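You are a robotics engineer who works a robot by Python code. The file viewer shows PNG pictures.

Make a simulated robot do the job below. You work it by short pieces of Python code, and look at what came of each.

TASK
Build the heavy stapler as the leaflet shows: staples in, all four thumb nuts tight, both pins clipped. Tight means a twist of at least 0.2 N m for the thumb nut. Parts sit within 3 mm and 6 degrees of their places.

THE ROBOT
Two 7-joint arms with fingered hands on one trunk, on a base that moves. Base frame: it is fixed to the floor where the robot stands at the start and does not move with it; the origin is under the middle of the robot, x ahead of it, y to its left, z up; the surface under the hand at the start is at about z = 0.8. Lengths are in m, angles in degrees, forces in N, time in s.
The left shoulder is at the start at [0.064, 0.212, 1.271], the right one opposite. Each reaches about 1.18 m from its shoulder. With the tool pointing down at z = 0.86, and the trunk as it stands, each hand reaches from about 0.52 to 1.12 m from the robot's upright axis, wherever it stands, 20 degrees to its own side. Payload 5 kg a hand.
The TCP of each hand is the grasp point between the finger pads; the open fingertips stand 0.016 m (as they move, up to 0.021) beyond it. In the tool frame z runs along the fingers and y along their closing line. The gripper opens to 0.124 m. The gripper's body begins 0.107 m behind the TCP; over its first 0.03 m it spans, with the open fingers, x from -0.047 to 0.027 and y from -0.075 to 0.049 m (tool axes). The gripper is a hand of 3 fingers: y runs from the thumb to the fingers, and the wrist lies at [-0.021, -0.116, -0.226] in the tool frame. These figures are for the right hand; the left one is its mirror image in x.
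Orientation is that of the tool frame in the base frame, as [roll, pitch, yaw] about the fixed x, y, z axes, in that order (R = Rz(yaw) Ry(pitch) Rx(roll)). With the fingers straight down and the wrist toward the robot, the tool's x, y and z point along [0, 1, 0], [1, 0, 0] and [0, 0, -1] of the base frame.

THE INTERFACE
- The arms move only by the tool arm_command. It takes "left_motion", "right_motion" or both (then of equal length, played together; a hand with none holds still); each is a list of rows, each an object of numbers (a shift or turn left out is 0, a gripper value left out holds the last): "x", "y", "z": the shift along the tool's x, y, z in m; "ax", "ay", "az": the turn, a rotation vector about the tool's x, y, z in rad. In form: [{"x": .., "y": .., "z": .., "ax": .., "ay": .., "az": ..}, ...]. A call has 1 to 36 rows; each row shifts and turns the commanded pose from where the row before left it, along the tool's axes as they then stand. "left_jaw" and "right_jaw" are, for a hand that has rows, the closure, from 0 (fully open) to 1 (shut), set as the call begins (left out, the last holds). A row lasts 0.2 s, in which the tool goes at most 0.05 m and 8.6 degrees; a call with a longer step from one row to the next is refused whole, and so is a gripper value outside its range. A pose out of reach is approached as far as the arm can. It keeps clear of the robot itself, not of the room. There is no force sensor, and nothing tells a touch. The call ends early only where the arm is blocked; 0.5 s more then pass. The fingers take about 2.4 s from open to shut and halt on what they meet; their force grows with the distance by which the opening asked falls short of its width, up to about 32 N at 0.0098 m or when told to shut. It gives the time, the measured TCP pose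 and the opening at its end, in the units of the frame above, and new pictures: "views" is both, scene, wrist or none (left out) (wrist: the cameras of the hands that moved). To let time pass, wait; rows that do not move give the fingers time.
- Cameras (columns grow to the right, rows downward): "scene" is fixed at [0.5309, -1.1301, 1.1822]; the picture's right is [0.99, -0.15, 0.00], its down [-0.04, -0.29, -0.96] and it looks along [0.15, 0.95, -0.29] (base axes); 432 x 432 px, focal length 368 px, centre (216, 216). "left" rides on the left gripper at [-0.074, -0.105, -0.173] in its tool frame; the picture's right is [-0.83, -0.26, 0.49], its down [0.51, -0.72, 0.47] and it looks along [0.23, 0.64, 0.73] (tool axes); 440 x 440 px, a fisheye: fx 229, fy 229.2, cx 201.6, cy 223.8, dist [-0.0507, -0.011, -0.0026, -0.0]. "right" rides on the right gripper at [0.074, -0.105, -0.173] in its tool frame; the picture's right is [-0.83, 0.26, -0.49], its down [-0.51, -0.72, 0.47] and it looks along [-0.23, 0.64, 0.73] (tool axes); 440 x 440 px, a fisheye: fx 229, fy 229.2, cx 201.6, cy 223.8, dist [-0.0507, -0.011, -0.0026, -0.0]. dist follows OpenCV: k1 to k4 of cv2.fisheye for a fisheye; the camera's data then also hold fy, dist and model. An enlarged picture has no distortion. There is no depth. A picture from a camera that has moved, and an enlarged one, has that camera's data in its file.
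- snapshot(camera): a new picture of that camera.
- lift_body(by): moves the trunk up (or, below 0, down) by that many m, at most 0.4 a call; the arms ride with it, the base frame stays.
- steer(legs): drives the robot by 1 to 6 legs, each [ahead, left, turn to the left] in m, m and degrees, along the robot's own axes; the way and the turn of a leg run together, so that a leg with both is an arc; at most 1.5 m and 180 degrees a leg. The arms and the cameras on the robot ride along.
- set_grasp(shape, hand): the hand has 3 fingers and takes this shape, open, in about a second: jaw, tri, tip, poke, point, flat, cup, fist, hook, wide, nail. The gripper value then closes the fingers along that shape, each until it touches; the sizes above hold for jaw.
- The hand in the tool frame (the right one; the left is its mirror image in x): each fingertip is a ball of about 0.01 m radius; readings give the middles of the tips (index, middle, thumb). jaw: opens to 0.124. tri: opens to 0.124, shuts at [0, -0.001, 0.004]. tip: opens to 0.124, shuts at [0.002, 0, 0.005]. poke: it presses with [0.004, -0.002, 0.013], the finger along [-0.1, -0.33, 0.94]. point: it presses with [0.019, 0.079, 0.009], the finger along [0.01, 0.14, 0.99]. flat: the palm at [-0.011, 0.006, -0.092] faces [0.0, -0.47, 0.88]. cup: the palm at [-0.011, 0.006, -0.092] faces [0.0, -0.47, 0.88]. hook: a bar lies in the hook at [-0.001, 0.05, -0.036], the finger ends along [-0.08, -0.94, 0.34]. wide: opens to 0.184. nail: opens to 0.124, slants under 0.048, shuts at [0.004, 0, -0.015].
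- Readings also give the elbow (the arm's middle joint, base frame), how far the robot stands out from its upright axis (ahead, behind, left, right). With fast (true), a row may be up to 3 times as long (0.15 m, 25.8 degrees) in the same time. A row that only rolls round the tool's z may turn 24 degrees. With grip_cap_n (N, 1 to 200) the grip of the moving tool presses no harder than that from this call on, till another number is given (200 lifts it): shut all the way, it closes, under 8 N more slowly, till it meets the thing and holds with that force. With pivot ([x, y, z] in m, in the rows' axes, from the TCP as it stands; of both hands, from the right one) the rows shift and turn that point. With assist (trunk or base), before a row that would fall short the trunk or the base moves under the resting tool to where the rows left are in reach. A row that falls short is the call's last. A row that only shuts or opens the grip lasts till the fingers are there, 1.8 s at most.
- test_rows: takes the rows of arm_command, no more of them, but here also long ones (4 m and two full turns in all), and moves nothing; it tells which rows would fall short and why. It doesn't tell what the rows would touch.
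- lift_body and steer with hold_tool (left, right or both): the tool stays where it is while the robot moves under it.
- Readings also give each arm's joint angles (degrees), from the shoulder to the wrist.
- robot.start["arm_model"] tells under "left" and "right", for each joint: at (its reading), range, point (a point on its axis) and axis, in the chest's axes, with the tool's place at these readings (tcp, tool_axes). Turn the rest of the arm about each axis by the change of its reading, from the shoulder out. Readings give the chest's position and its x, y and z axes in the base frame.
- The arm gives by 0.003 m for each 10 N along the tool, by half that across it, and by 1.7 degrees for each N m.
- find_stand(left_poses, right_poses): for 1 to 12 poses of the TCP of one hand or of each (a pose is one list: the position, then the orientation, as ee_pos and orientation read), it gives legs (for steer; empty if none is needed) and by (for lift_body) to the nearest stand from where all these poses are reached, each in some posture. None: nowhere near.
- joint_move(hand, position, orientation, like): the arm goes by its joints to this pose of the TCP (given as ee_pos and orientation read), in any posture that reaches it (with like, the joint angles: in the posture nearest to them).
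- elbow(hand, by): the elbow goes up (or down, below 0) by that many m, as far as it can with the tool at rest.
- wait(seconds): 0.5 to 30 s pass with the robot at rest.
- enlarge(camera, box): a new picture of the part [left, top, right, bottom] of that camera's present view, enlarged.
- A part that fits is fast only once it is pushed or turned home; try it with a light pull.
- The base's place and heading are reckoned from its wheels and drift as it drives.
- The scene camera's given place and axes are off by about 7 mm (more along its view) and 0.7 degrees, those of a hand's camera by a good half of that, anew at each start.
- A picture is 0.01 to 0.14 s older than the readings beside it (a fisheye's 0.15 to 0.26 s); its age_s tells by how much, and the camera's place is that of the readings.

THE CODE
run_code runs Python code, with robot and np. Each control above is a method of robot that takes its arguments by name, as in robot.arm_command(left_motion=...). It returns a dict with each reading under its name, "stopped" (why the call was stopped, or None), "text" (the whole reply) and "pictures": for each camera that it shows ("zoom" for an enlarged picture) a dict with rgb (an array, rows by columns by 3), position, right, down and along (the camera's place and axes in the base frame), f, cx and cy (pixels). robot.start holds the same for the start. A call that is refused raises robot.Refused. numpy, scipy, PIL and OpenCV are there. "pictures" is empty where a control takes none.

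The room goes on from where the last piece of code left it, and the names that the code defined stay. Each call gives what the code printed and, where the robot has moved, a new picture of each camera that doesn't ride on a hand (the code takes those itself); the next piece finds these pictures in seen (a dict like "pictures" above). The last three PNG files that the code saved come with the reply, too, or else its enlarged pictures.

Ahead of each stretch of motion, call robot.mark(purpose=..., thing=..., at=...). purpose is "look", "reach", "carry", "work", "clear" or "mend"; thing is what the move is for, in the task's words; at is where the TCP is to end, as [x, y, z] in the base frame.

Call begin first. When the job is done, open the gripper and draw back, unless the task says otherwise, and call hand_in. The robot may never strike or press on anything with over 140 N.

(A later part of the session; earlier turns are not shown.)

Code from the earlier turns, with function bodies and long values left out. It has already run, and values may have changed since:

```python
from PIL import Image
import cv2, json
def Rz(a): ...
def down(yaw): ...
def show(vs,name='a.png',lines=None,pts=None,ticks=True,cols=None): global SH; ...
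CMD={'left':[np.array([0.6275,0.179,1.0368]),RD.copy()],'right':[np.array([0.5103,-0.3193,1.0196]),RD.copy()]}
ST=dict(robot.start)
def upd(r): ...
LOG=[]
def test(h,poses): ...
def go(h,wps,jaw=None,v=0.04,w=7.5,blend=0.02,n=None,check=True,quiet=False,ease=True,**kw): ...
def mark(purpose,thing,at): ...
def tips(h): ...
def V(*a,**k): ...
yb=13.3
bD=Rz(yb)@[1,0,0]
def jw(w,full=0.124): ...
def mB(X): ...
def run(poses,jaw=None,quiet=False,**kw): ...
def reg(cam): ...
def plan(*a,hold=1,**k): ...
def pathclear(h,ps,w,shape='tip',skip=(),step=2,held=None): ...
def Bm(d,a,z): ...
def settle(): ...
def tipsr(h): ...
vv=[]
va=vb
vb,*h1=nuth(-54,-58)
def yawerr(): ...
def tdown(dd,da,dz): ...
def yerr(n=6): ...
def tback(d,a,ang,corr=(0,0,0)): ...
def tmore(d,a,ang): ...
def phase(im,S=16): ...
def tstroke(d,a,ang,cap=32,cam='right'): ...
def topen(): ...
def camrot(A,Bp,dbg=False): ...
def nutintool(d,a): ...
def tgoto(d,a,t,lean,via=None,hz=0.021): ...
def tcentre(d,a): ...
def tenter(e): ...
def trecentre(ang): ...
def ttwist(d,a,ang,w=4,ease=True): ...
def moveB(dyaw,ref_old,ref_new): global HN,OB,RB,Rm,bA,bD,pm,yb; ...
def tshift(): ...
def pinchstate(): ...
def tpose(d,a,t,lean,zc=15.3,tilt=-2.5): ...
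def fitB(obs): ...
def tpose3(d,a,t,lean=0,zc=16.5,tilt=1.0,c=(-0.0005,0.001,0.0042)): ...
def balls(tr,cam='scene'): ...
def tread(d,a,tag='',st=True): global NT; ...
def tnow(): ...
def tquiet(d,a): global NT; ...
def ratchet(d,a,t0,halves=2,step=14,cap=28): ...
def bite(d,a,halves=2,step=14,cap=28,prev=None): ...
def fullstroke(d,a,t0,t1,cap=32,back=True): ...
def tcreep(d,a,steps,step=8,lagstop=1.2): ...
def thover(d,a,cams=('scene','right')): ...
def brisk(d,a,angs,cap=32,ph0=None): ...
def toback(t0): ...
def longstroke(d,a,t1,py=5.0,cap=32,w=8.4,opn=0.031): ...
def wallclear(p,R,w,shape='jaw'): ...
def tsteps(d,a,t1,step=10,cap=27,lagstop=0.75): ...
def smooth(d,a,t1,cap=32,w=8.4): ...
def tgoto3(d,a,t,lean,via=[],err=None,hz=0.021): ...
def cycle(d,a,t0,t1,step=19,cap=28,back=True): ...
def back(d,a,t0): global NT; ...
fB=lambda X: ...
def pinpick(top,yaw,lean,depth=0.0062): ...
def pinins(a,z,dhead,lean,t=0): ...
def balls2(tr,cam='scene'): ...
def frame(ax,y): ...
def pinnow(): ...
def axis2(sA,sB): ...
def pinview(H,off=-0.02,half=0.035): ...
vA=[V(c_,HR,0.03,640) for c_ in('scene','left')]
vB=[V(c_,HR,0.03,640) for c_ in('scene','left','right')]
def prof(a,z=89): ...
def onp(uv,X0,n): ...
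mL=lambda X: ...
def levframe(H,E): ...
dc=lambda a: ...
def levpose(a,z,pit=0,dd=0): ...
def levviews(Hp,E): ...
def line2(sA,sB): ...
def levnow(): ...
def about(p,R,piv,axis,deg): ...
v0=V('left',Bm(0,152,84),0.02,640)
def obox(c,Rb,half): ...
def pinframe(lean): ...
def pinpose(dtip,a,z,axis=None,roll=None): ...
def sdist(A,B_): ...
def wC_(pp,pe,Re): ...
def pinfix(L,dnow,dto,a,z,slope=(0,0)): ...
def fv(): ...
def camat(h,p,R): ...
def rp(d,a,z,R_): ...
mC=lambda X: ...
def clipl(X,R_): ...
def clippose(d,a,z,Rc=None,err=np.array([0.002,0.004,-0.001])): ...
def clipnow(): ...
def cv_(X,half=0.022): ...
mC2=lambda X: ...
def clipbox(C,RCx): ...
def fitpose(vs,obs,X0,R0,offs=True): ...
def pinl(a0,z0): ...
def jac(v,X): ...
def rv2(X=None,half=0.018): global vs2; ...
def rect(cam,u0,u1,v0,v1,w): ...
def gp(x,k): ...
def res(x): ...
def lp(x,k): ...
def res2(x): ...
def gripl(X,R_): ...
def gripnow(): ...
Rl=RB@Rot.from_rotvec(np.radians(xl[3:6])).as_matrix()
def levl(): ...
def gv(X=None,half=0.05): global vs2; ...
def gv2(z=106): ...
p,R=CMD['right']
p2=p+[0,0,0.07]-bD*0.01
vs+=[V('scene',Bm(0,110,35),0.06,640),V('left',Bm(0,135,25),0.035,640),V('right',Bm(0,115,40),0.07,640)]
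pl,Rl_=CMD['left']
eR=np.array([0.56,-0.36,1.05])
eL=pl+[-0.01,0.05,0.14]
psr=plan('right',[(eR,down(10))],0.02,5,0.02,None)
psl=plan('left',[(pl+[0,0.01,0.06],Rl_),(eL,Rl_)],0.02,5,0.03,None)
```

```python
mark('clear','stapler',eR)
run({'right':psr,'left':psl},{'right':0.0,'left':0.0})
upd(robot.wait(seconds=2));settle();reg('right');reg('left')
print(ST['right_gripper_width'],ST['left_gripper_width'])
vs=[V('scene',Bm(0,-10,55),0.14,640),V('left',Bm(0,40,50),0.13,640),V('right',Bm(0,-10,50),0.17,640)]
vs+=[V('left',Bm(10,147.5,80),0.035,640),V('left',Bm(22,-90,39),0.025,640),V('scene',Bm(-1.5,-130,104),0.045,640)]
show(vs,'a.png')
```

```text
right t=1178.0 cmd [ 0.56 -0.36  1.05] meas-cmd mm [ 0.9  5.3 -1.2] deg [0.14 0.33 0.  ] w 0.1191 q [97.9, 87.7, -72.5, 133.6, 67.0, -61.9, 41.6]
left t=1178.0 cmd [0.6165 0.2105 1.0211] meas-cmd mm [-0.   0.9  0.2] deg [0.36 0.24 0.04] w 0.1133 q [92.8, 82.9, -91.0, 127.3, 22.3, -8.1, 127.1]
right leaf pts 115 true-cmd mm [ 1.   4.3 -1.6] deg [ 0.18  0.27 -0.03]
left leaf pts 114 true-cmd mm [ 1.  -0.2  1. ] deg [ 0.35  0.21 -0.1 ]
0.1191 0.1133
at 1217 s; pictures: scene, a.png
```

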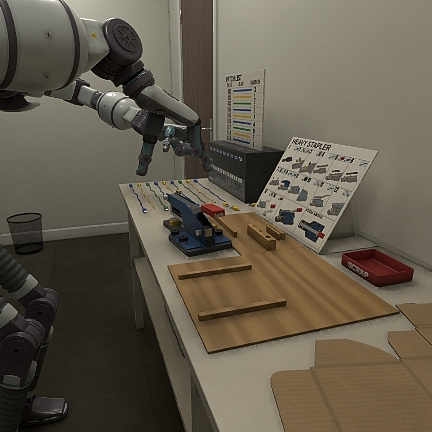

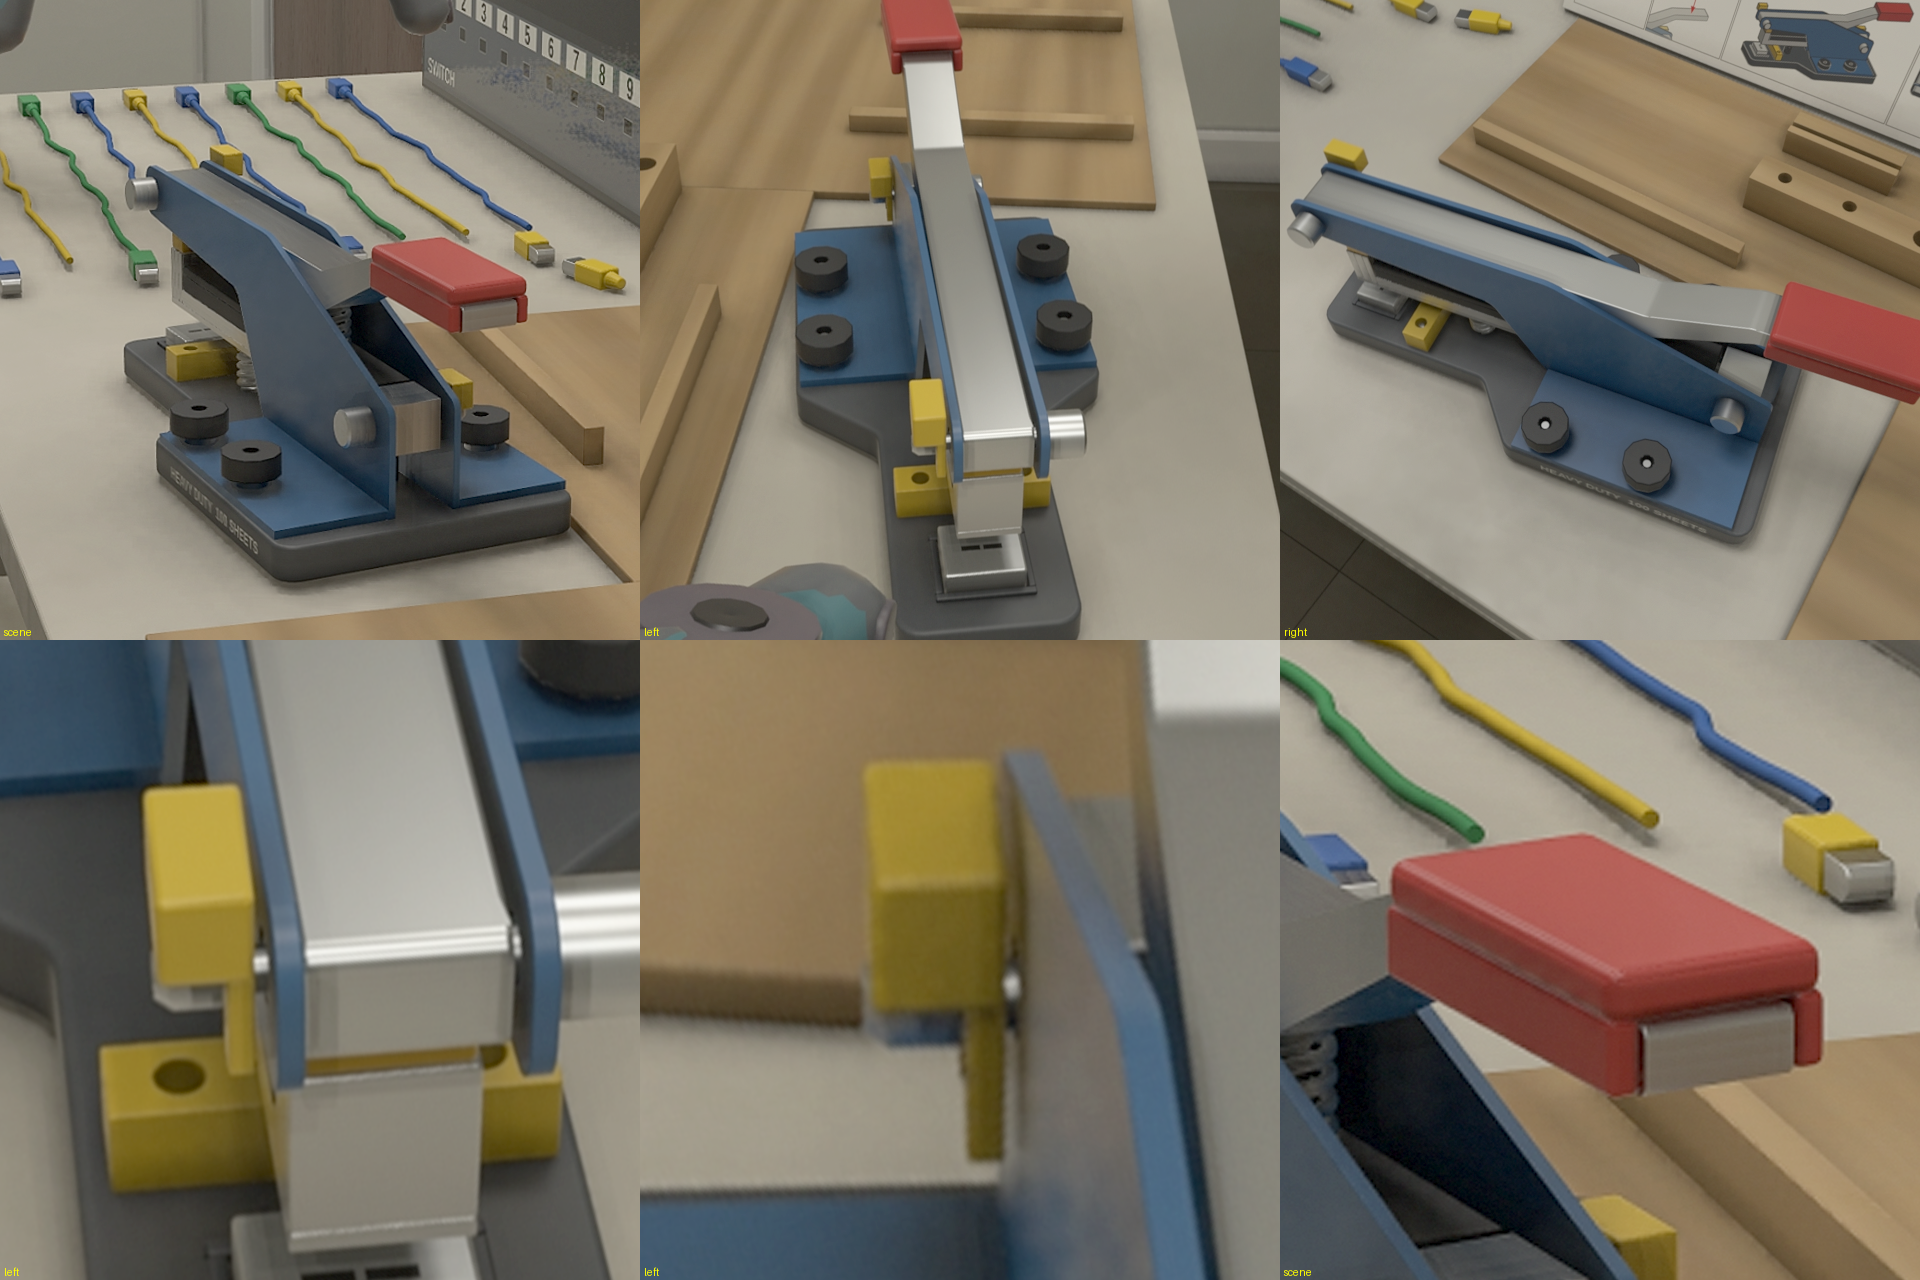

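```python
settle()
L_=clipl(Bm(18.9,-89.9,23.6),Rz(yb+0.6))+clipl(Bm(17.6,147.5,67.7),Rz(yb+0.6))+gripl(Bm(-1.5,-130.4,94.6),Rl)
vs=[V('scene',Bm(22,-90,42),0.02,640),V('scene',Bm(21,147.5,86),0.02,640),V('right',Bm(21,147.5,86),0.022,640),V('left',Bm(22,-90,39),0.022,640),V('left',Bm(21,147.5,82),0.022,640),V('right',Bm(-1.5,-130,104),0.05,640)]
show(vs,'a.png',lines=L_)
```

```text
at 1228 s; pictures: scene, a.png
```

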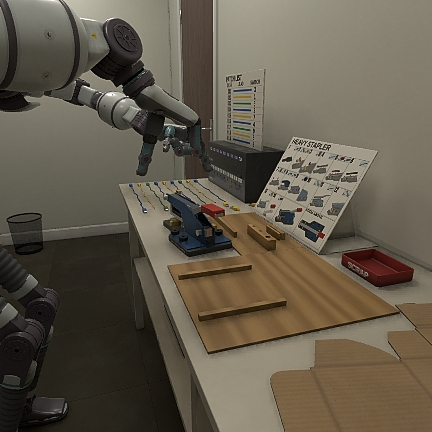

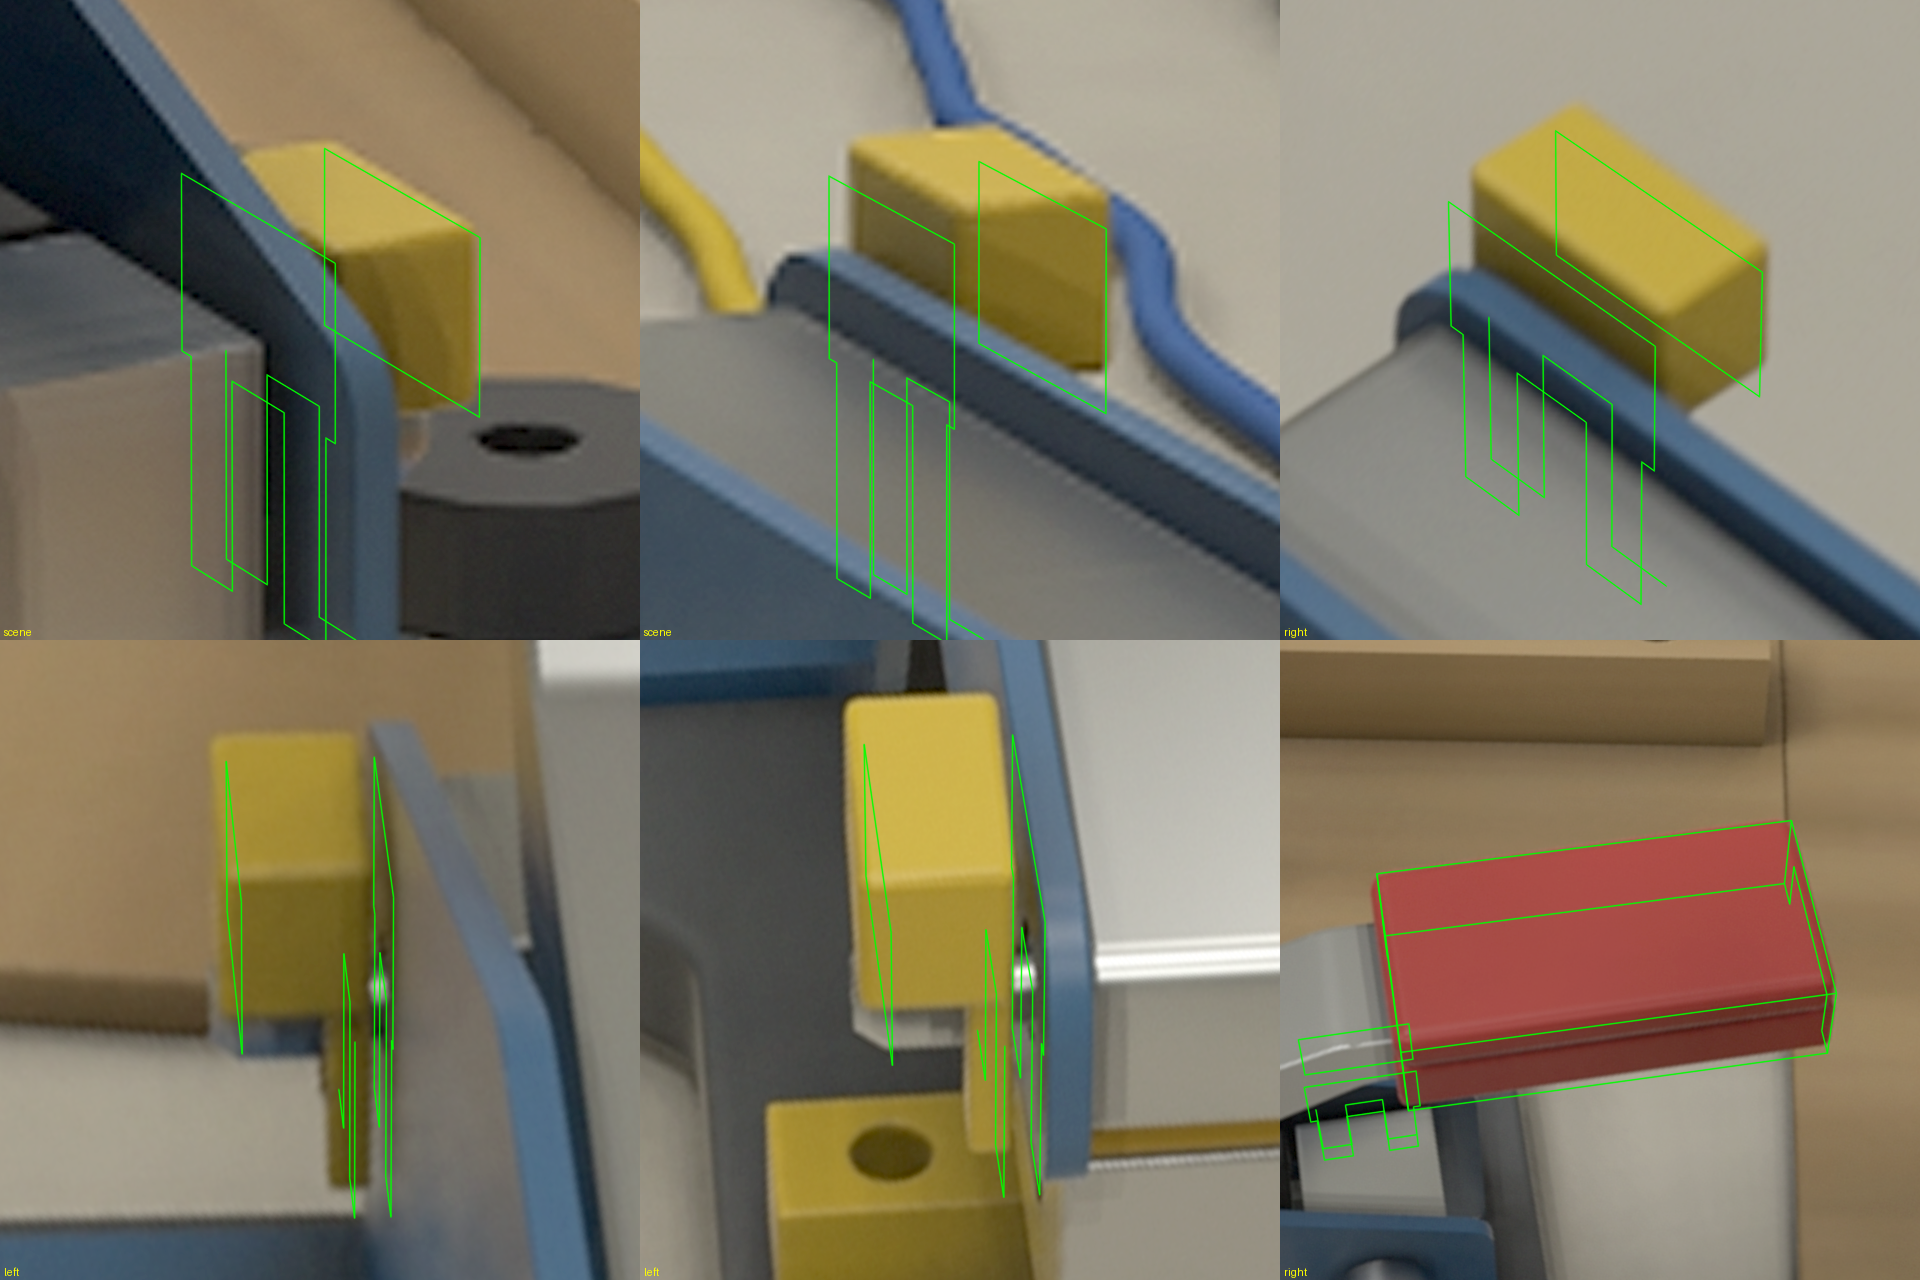

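```python
reg('left');reg('right')
vs=[V('left',Bm(21,147.5,83),0.02,640),V('left',Bm(22,-90,38),0.02,640),V('scene',Bm(21,147.5,86),0.02,640)]
show(vs,'a.png')
im=rect('right',0.34,0.64,0.66,0.93,1900);Image.fromarray(im).save('b.png')
for v in vs: print(mB(v['position']),np.degrees(np.arcsin(-v['along'][2])).round(1))
```

```text
left leaf pts 114 true-cmd mm [ 1.  -0.2  0.9] deg [ 0.36  0.2  -0.1 ]
right leaf pts 115 true-cmd mm [ 0.8  4.3 -1.6] deg [ 0.18  0.27 -0.04]
[ 48.9 453.8 346.7] 40.6
[ 48.9 453.7 346.7] 29.6
[-423.2 -919.9  366.5] 13.6
at 1247 s; pictures: a.png, b.png
```

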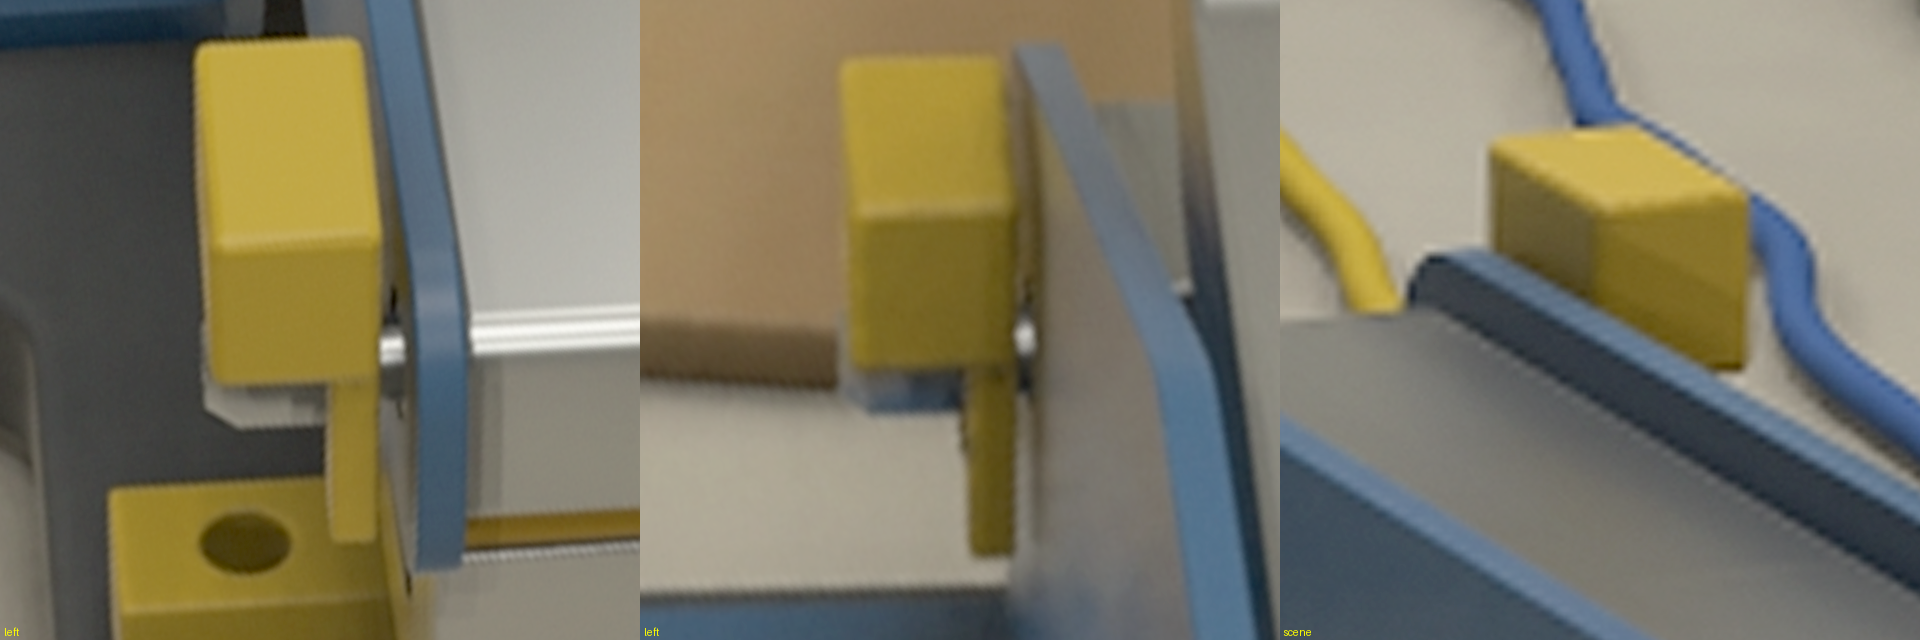

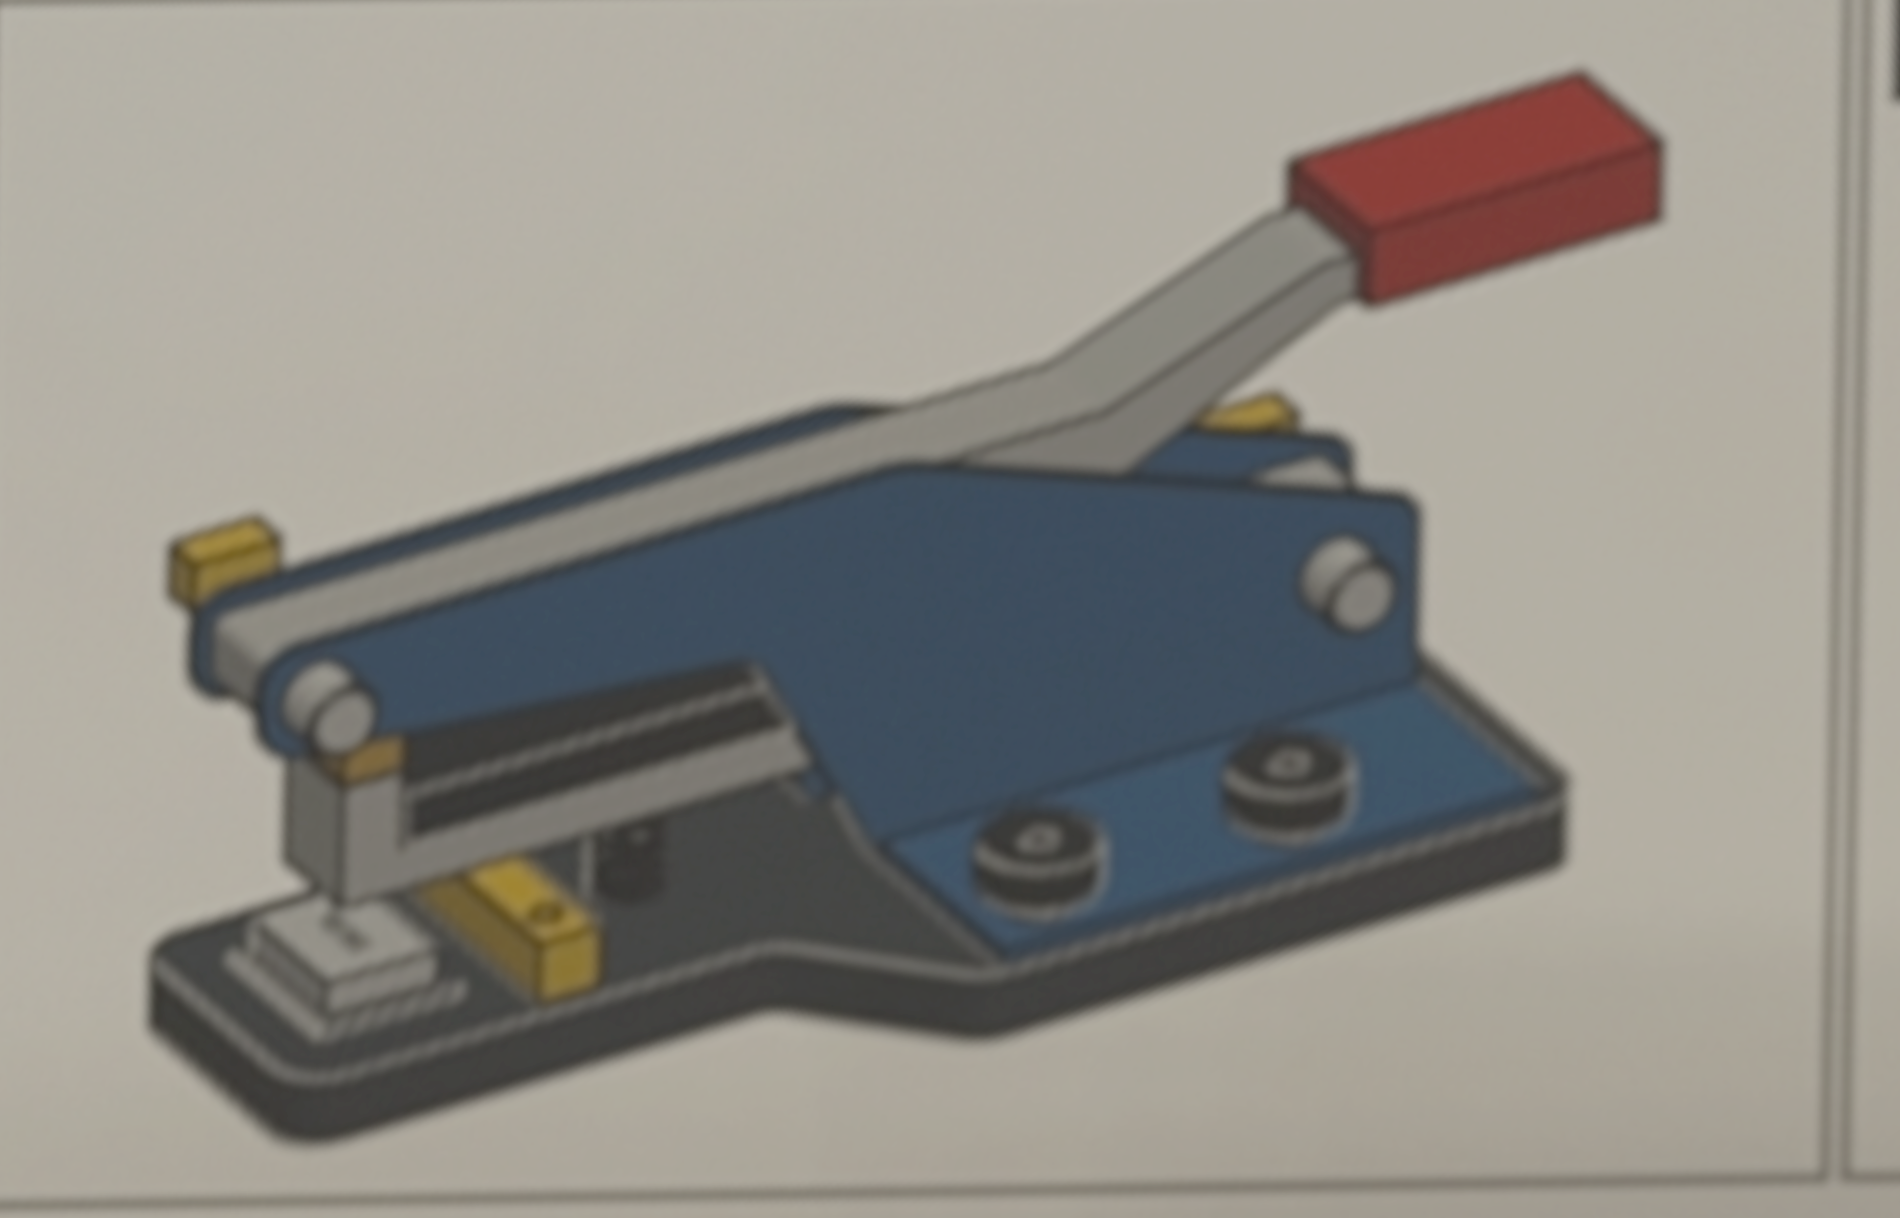

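```python
cands=[]
for k,v in list(globals().items()):
    if isinstance(v,list) and len(v) and isinstance(v[0],dict): cands.append((k,len(v),list(v[0].keys())[:8]))
    elif isinstance(v,dict) and 'rgb' in v: cands.append((k,'img'))
print(cands)
for l in LOG[-32:-16]: print(l[0],mB(l[1]),((l[3]-l[1])*1000).round(1))
```

```text
[('zr', 'img'), ('S0', 'img'), ('L0', 'img'), ('tiles', 9, ['position', 'right', 'down', 'along', 'f', 'cx', 'cy', 'age_s']), ('TL', 14, ['position', 'right', 'down', 'along', 'f', 'cx', 'cy', 'age_s']), ('TS', 21, ['position', 'right', 'down', 'along', 'f', 'cx', 'cy', 'age_s']), ('TR', 38, ['position', 'right', 'down', 'along', 'f', 'cx', 'cy', 'age_s']), ('TL2', 45, ['position', 'right', 'down', 'along', 'f', 'cx', 'cy', 'age_s']), ('v1', 2, ['rgb', 'position', 'right', 'down', 'along', 'f', 'cx', 'cy']), ('v2', 2, ['rgb', 'position', 'right', 'down', 'along', 'f', 'cx', 'cy']), ('v3', 'img'), ('pc', 'img'), ('STN', 14, ['cam', 'base', 'R0', 'p0', 'd', 'obs', 'tiles']), ('man', 3, ['yf', 'yn', 'a1', 'a2', 'b2', 'b1', 'c1', 'cj']), ('v', 'img'), ('vs', 3, ['rgb', 'position', 'right', 'down', 'along', 'f', 'cx', 'cy']), ('vL', 'img'), ('vS', 'img'), ('v0', 'img'), ('Tt', 6, ['position', 'right', 'down', 'along', 'f', 'cx', 'cy', 'age_s']), ('vs2', 3, ['rgb', 'position', 'right', 'down', 'along', 'f', 'cx', 'cy']), ('va', 'img'), ('vv', 4, ['rgb', 'position', 'right', 'down', 'along', 'f', 'cx', 'cy']), ('vb', 'img'), ('B_', 'img'), ('old', 2, ['rgb', 'position', 'right', 'down', 'along', 'f', 'cx', 'cy']), ('vA', 2, ['rgb', 'position', 'right', 'down', 'along', 'f', 'cx', 'cy']), ('vB', 3, ['rgb', 'position', 'right', 'down', 'along', 'f', 'cx', 'cy']), ('o2', 2, ['rgb', 'position', 'right', 'down', 'along', 'f', 'cx', 'cy']), ('n2', 2, ['rgb',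 'position', 'right', 'down', 'along', 'f', 'cx', 'cy'])]
right [ 16.7 142.5 101.6] [2.9 3.4 2.1]
right [ 17.3 142.5 102.8] [2.6 3.7 1.7]
right [ 17.3 142.5 102.8] [ 2.8  4.9 -0.3]
right [ 17.5 142.5 112.1] [2.4 4.1 1.3]
right [ 17.3 142.5 103.1] [3.1 6.  0.2]
right [ 17.  141.5 102.8] [ 2.7  3.7 -1. ]
right [ 15.4 141.5 109.5] [2.1 4.6 0.8]
right [ 36.4 142.5 108.2] [3.  3.9 2.6]
right [ 36.4 142.5 120.2] [1.7 4.3 0.1]
right [ 215.9 -129.6   42.2] [ 0.9  4.9 -2. ]
right [ 216.  -131.7   24.4] [ 1.3  5.3 -0.9]
right [ 216.  -131.7   24.4] [ 0.8  3.7 -0.8]
right [ 216.  -131.7   54.4] [ 2.7  4.8 -0.9]
right [ 33.2 -91.9  80.7] [ 2.   5.8 -0.7]
right [ 25.5 -94.3  68.3] [-0.2  6.1 -1.7]
right [ 26.2 -94.7  60.8] [ 1.5  4.9 -1. ]
at 1247 s; pictures: none, as the robot has not moved
```

```python
L=[('vA',vA),('vB',vB),('vv',vv),('va',[va]),('vb',[vb]),('v0',[v0])]
ims=[]
for n_,l in L:
    for v_ in l:
        print(n_,v_.get('cam'),v_['rgb'].shape,mB(v_['position']),mB(v_['position']+v_['along']*np.linalg.norm(v_['position']-Bm(20,147,85))))
        ims.append(cv2.resize(v_['rgb'],(475,475)))
while len(ims)%4: ims.append(np.zeros((475,475,3),np.uint8))
Image.fromarray(np.vstack([np.hstack(ims[i:i+4]) for i in range(0,len(ims),4)])).save('a.png')
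```

```text
vA scene (640, 640, 3) [-423.2 -919.9  366.5] [ 70.4  84.9 -34.4]
vA left (640, 640, 3) [-73.6 306.7 342.1] [-36.8  58.1 149.2]
vB scene (640, 640, 3) [-423.2 -919.9  366.5] [ 70.4  84.9 -34.4]
vB left (640, 640, 3) [-72.  306.1 341.9] [-36.2  58.2 149.4]
vB right (640, 640, 3) [-214.7 -202.5  107.8] [134.7  -3.9 -19.5]
vv left (480, 480, 3) [-87.4 221.3 254.9] [-82.5  58.6 115.4]
vv left (480, 480, 3) [-87.6 221.3 255. ] [-82.6  58.6 115.4]
vv left (480, 480, 3) [-87.6 221.3 255.1] [-82.6  58.5 115.4]
vv left (480, 480, 3) [-87.6 221.4 255.1] [-82.6  58.6 115.4]
va scene (640, 640, 3) [-423.2 -919.9  366.5] [-14.5 114.3 -54.7]
vb scene (640, 640, 3) [-423.2 -919.9  366.5] [-14.5 114.3 -54.7]
v0 left (640, 640, 3) [-72.1 305.7 342.4] [  1.6 148.6  78.2]
at 1247 s; pictures: a.png
```

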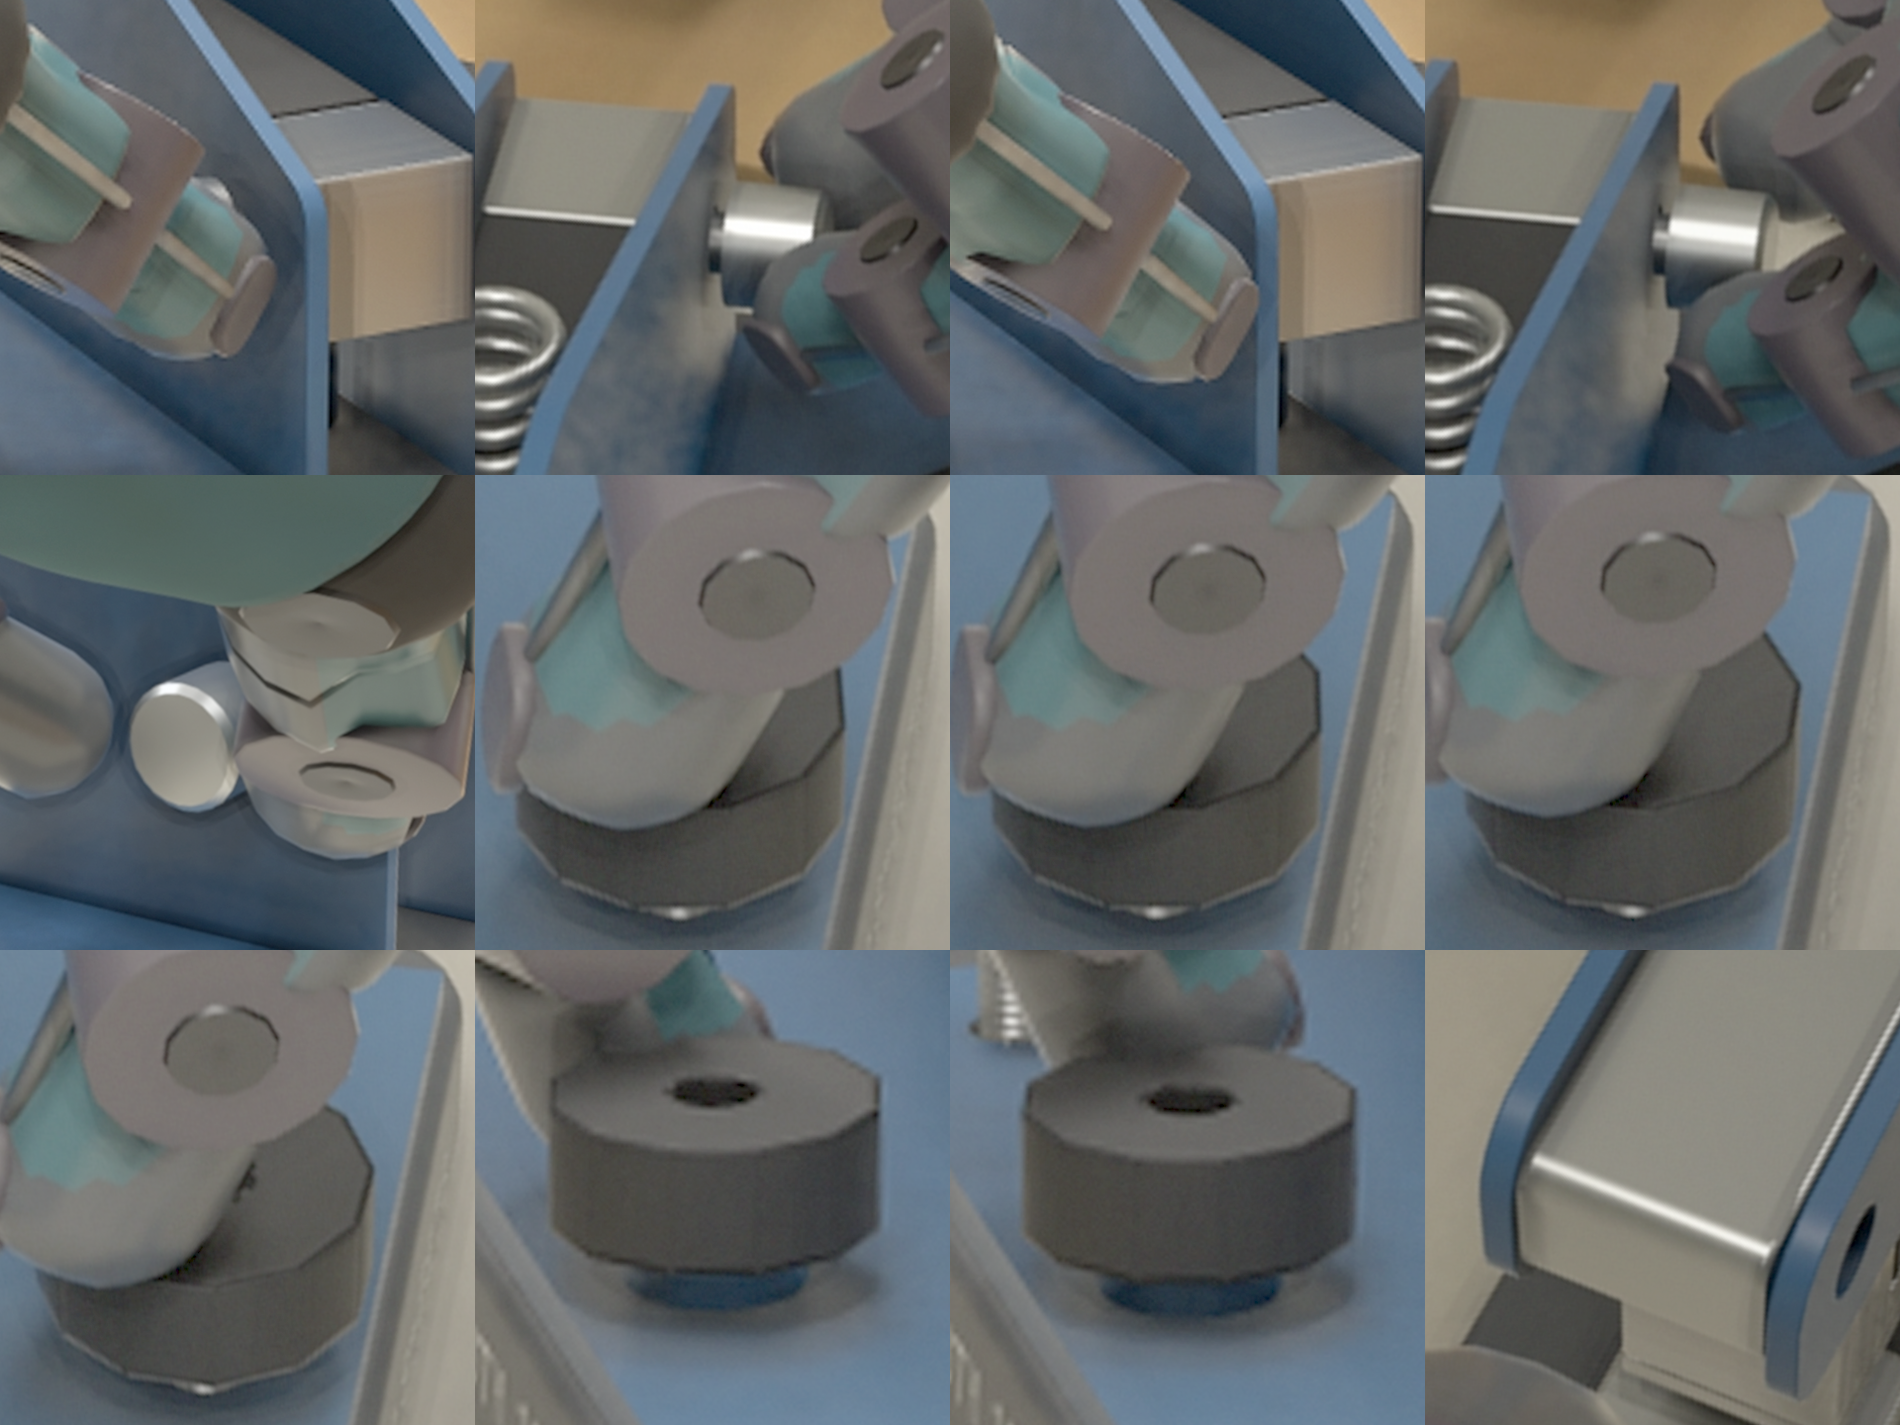

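```python
Rq=down(yb)
pq=Bm(38.7,143.3,121)
wq=[(pq+[0,-0.03,0.045],Rq),(pq,Rq,0.01)]
psq=plan('right',wq,0.04,6,0.03,None)
print(test('right',psq))
_=pathclear('right',psq,0.012,'tip',skip=('grip',),step=1)
_=pathclear('right',psq[:8],0.124,'tip',skip=('grip',),step=1)
mark('mend','front clip',pq)
run({'right':psq},{'right':jw(0.012)},grip_cap_n=30)
settle();reg('right');reg('left')
print(ST['right_gripper_width'],[mB(x) for x in tipsr('right')[[0,2]]])
def fv():
    vs=[V('left',Bm(21,147.5,88),0.025,640),V('scene',Bm(21,147.5,94),0.025,640),V('right',Bm(21,147.5,94),0.025,640)]
    show(vs,'a.png',pts=tipsr('right')[[2]]);return vs
vF0=fv()
```

```text
True
right 17 rows; ik err 0.0 end q [103.  39. -92. 128.  42. -76.  74.] cam 112 [('clipF', (13.0, 15)), ('plateB', (18.9, 15)), ('pinF', (20.6, 15)), ('lever', (38.5, 12))]
right 8 rows; ik err 0.0 end q [103.  53. -85. 134.  49. -75.  66.] cam 109 [('lever', (85.8, 4)), ('plateB', (90.3, 6)), ('plateA', (94.4, 7)), ('mag', (174.6, 1))]
right t=1252.5 cmd [0.5952 0.0138 0.9393] meas-cmd mm [1.4 4.2 0.8] deg [0.31 0.33 0.03] w 0.0126 q [95.6, 38.6, -84.1, 127.1, 40.8, -79.4, 68.9]
right leaf pts 46 true-cmd mm [1.2 3.7 1.7] deg [0.28 0.33 0.03]
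left leaf pts 114 true-cmd mm [ 1.1 -0.2  1. ] deg [ 0.35  0.2  -0.1 ]
0.0126 [array([ 56.8, 149.4, 116.8]), array([ 23.8, 146.7, 119. ])]
at 1273 s; pictures: scene, a.png
```

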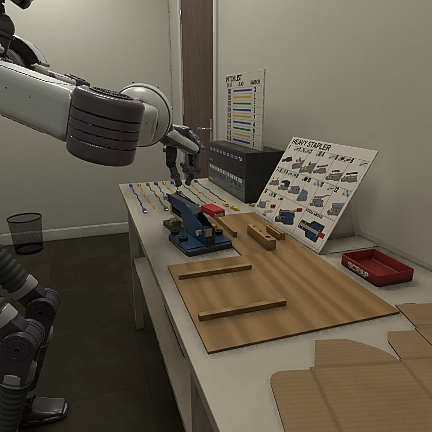

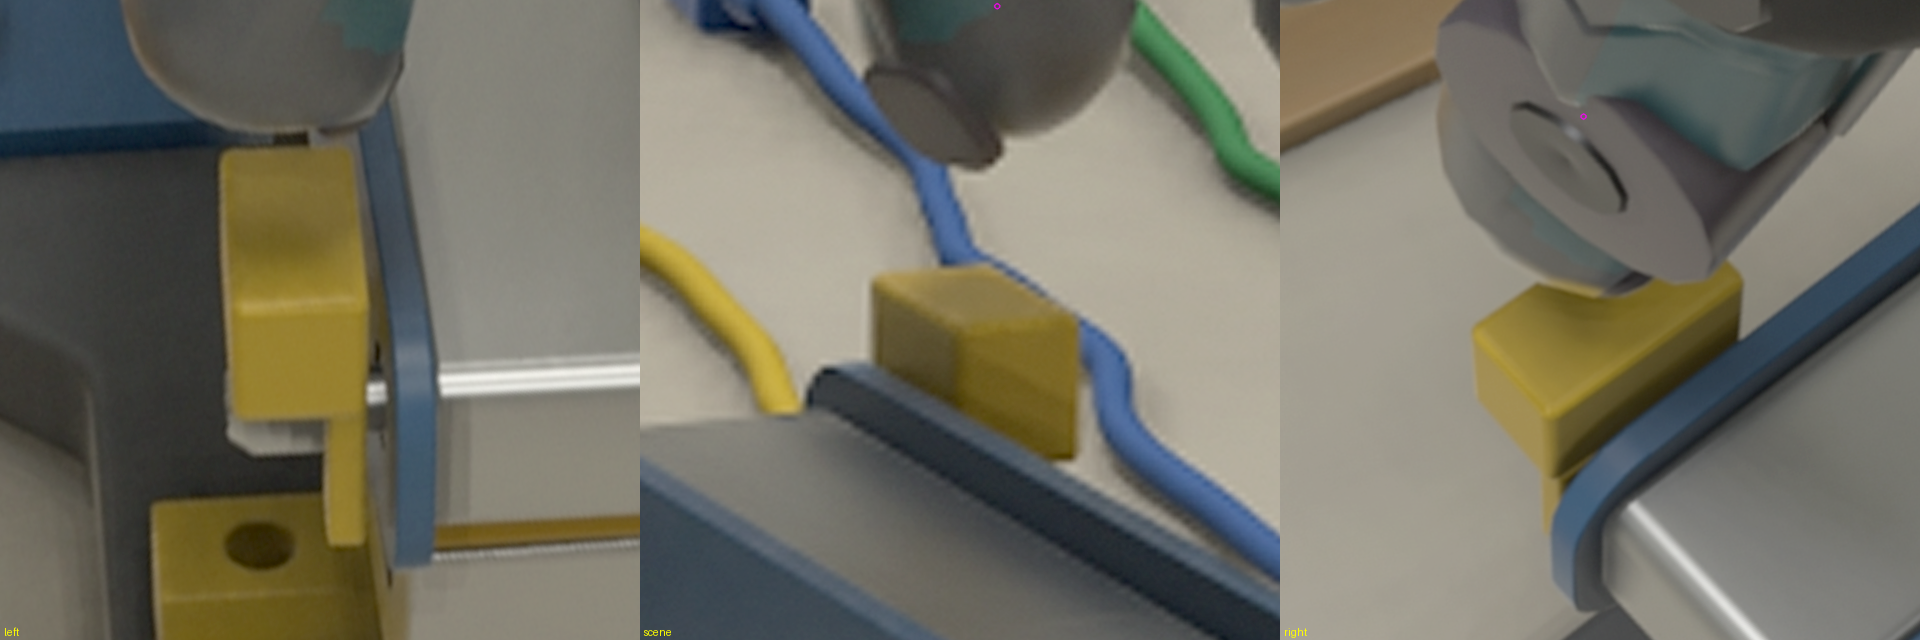

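```python
p,R=CMD['right']
p1=p+RB@np.array([1.7,0.8,-7])/1000;p2=p+RB@np.array([1.7,0.8,-14.5])/1000
mark('mend','front clip',p2)
go('right',[(p1,R,0.003),(p2,R,0.001)],blend=0.002)
settle();reg('right');reg('left')
print(ST['right_gripper_width'],[mB(x) for x in tipsr('right')[[0,2]]])
vF1=fv()
```

```text
right t=1276.4 cmd [0.5965 0.0151 0.9248] meas-cmd mm [0.8 4.2 5.2] deg [ 0.24  0.51 -0.07] w 0.0109 q [94.6, 38.3, -84.3, 126.3, 40.0, -78.8, 68.7]
right leaf pts 47 true-cmd mm [1.  3.6 5.2] deg [0.22 0.43 0.1 ]
left leaf pts 114 true-cmd mm [ 0.2 -0.6  1.9] deg [ 0.37  0.2  -0.05]
0.0126 [array([ 58.9, 150.6, 108.5]), array([ 26. , 147. , 110.7])]
at 1297 s; pictures: scene, a.png
```

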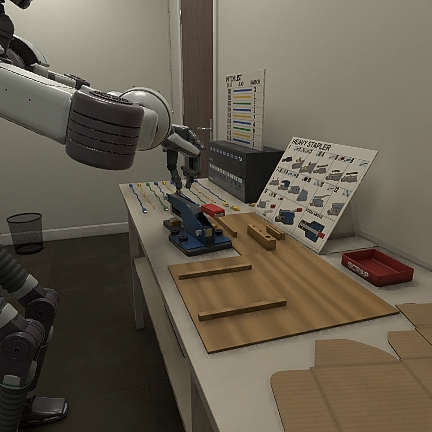

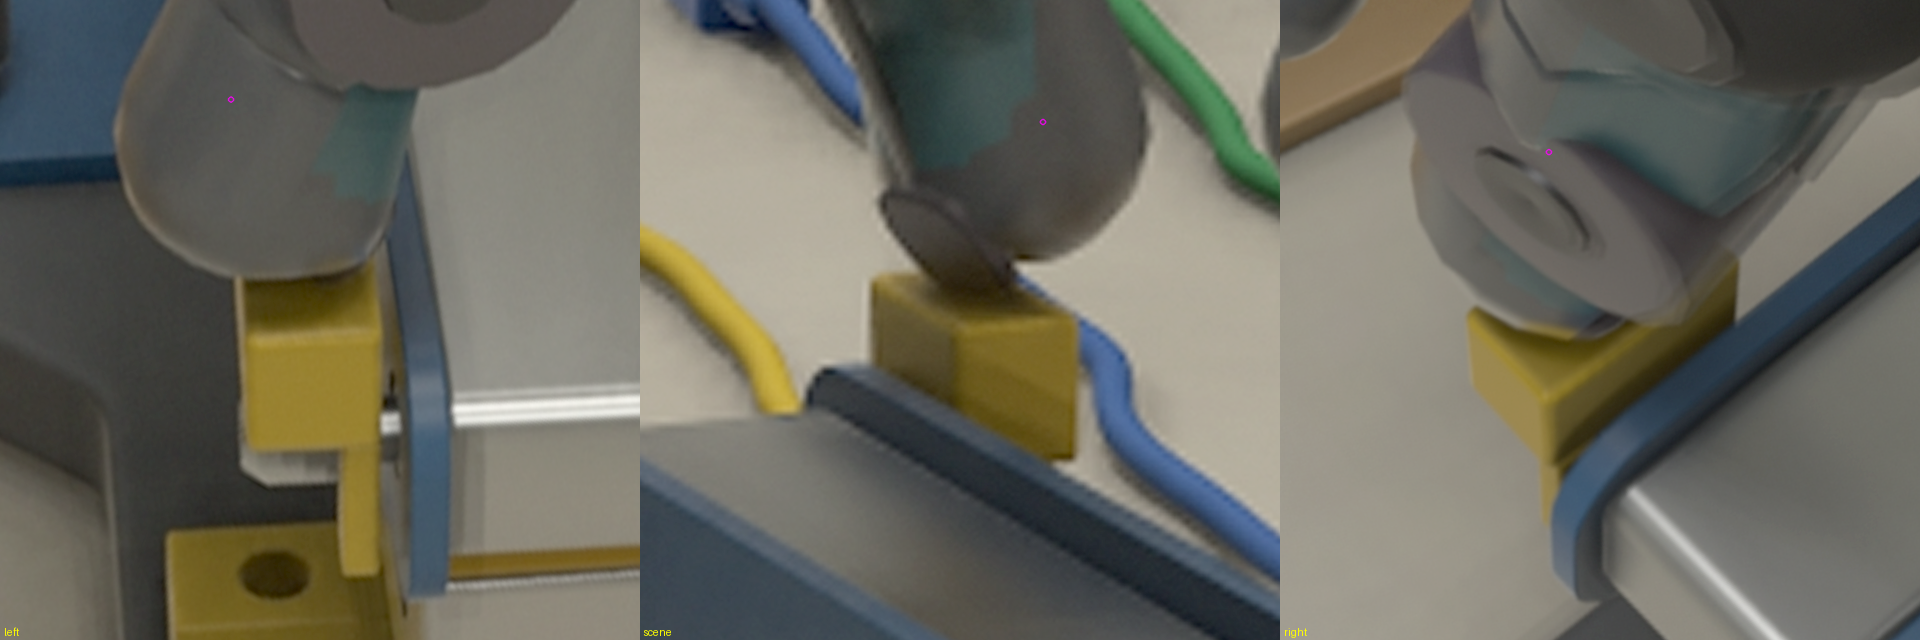

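```python
p,R=CMD['right']
p2=p+RB@np.array([0,0,-3.8])/1000
mark('mend','front clip',p2)
go('right',[(p2,R,0.001)])
settle()
print(ST['right_gripper_width'],[mB(x) for x in tips('right')[[0,2]]])
vF2=[V('left',Bm(21,147.5,88),0.025,640),V('scene',Bm(21,147.5,94),0.025,640)]
show(vF2,'a.png')
```

```text
right t=1299.5 cmd [0.5965 0.0151 0.921 ] meas-cmd mm [1.2 4.  9.3] deg [0.35 0.77 0.13] w 0.009 q [94.6, 38.4, -84.2, 126.2, 40.3, -78.7, 68.5]
0.0132 [array([ 59.1, 150.1, 107.5]), array([ 26.3, 146.3, 109.6])]
at 1304 s; pictures: scene, a.png
```

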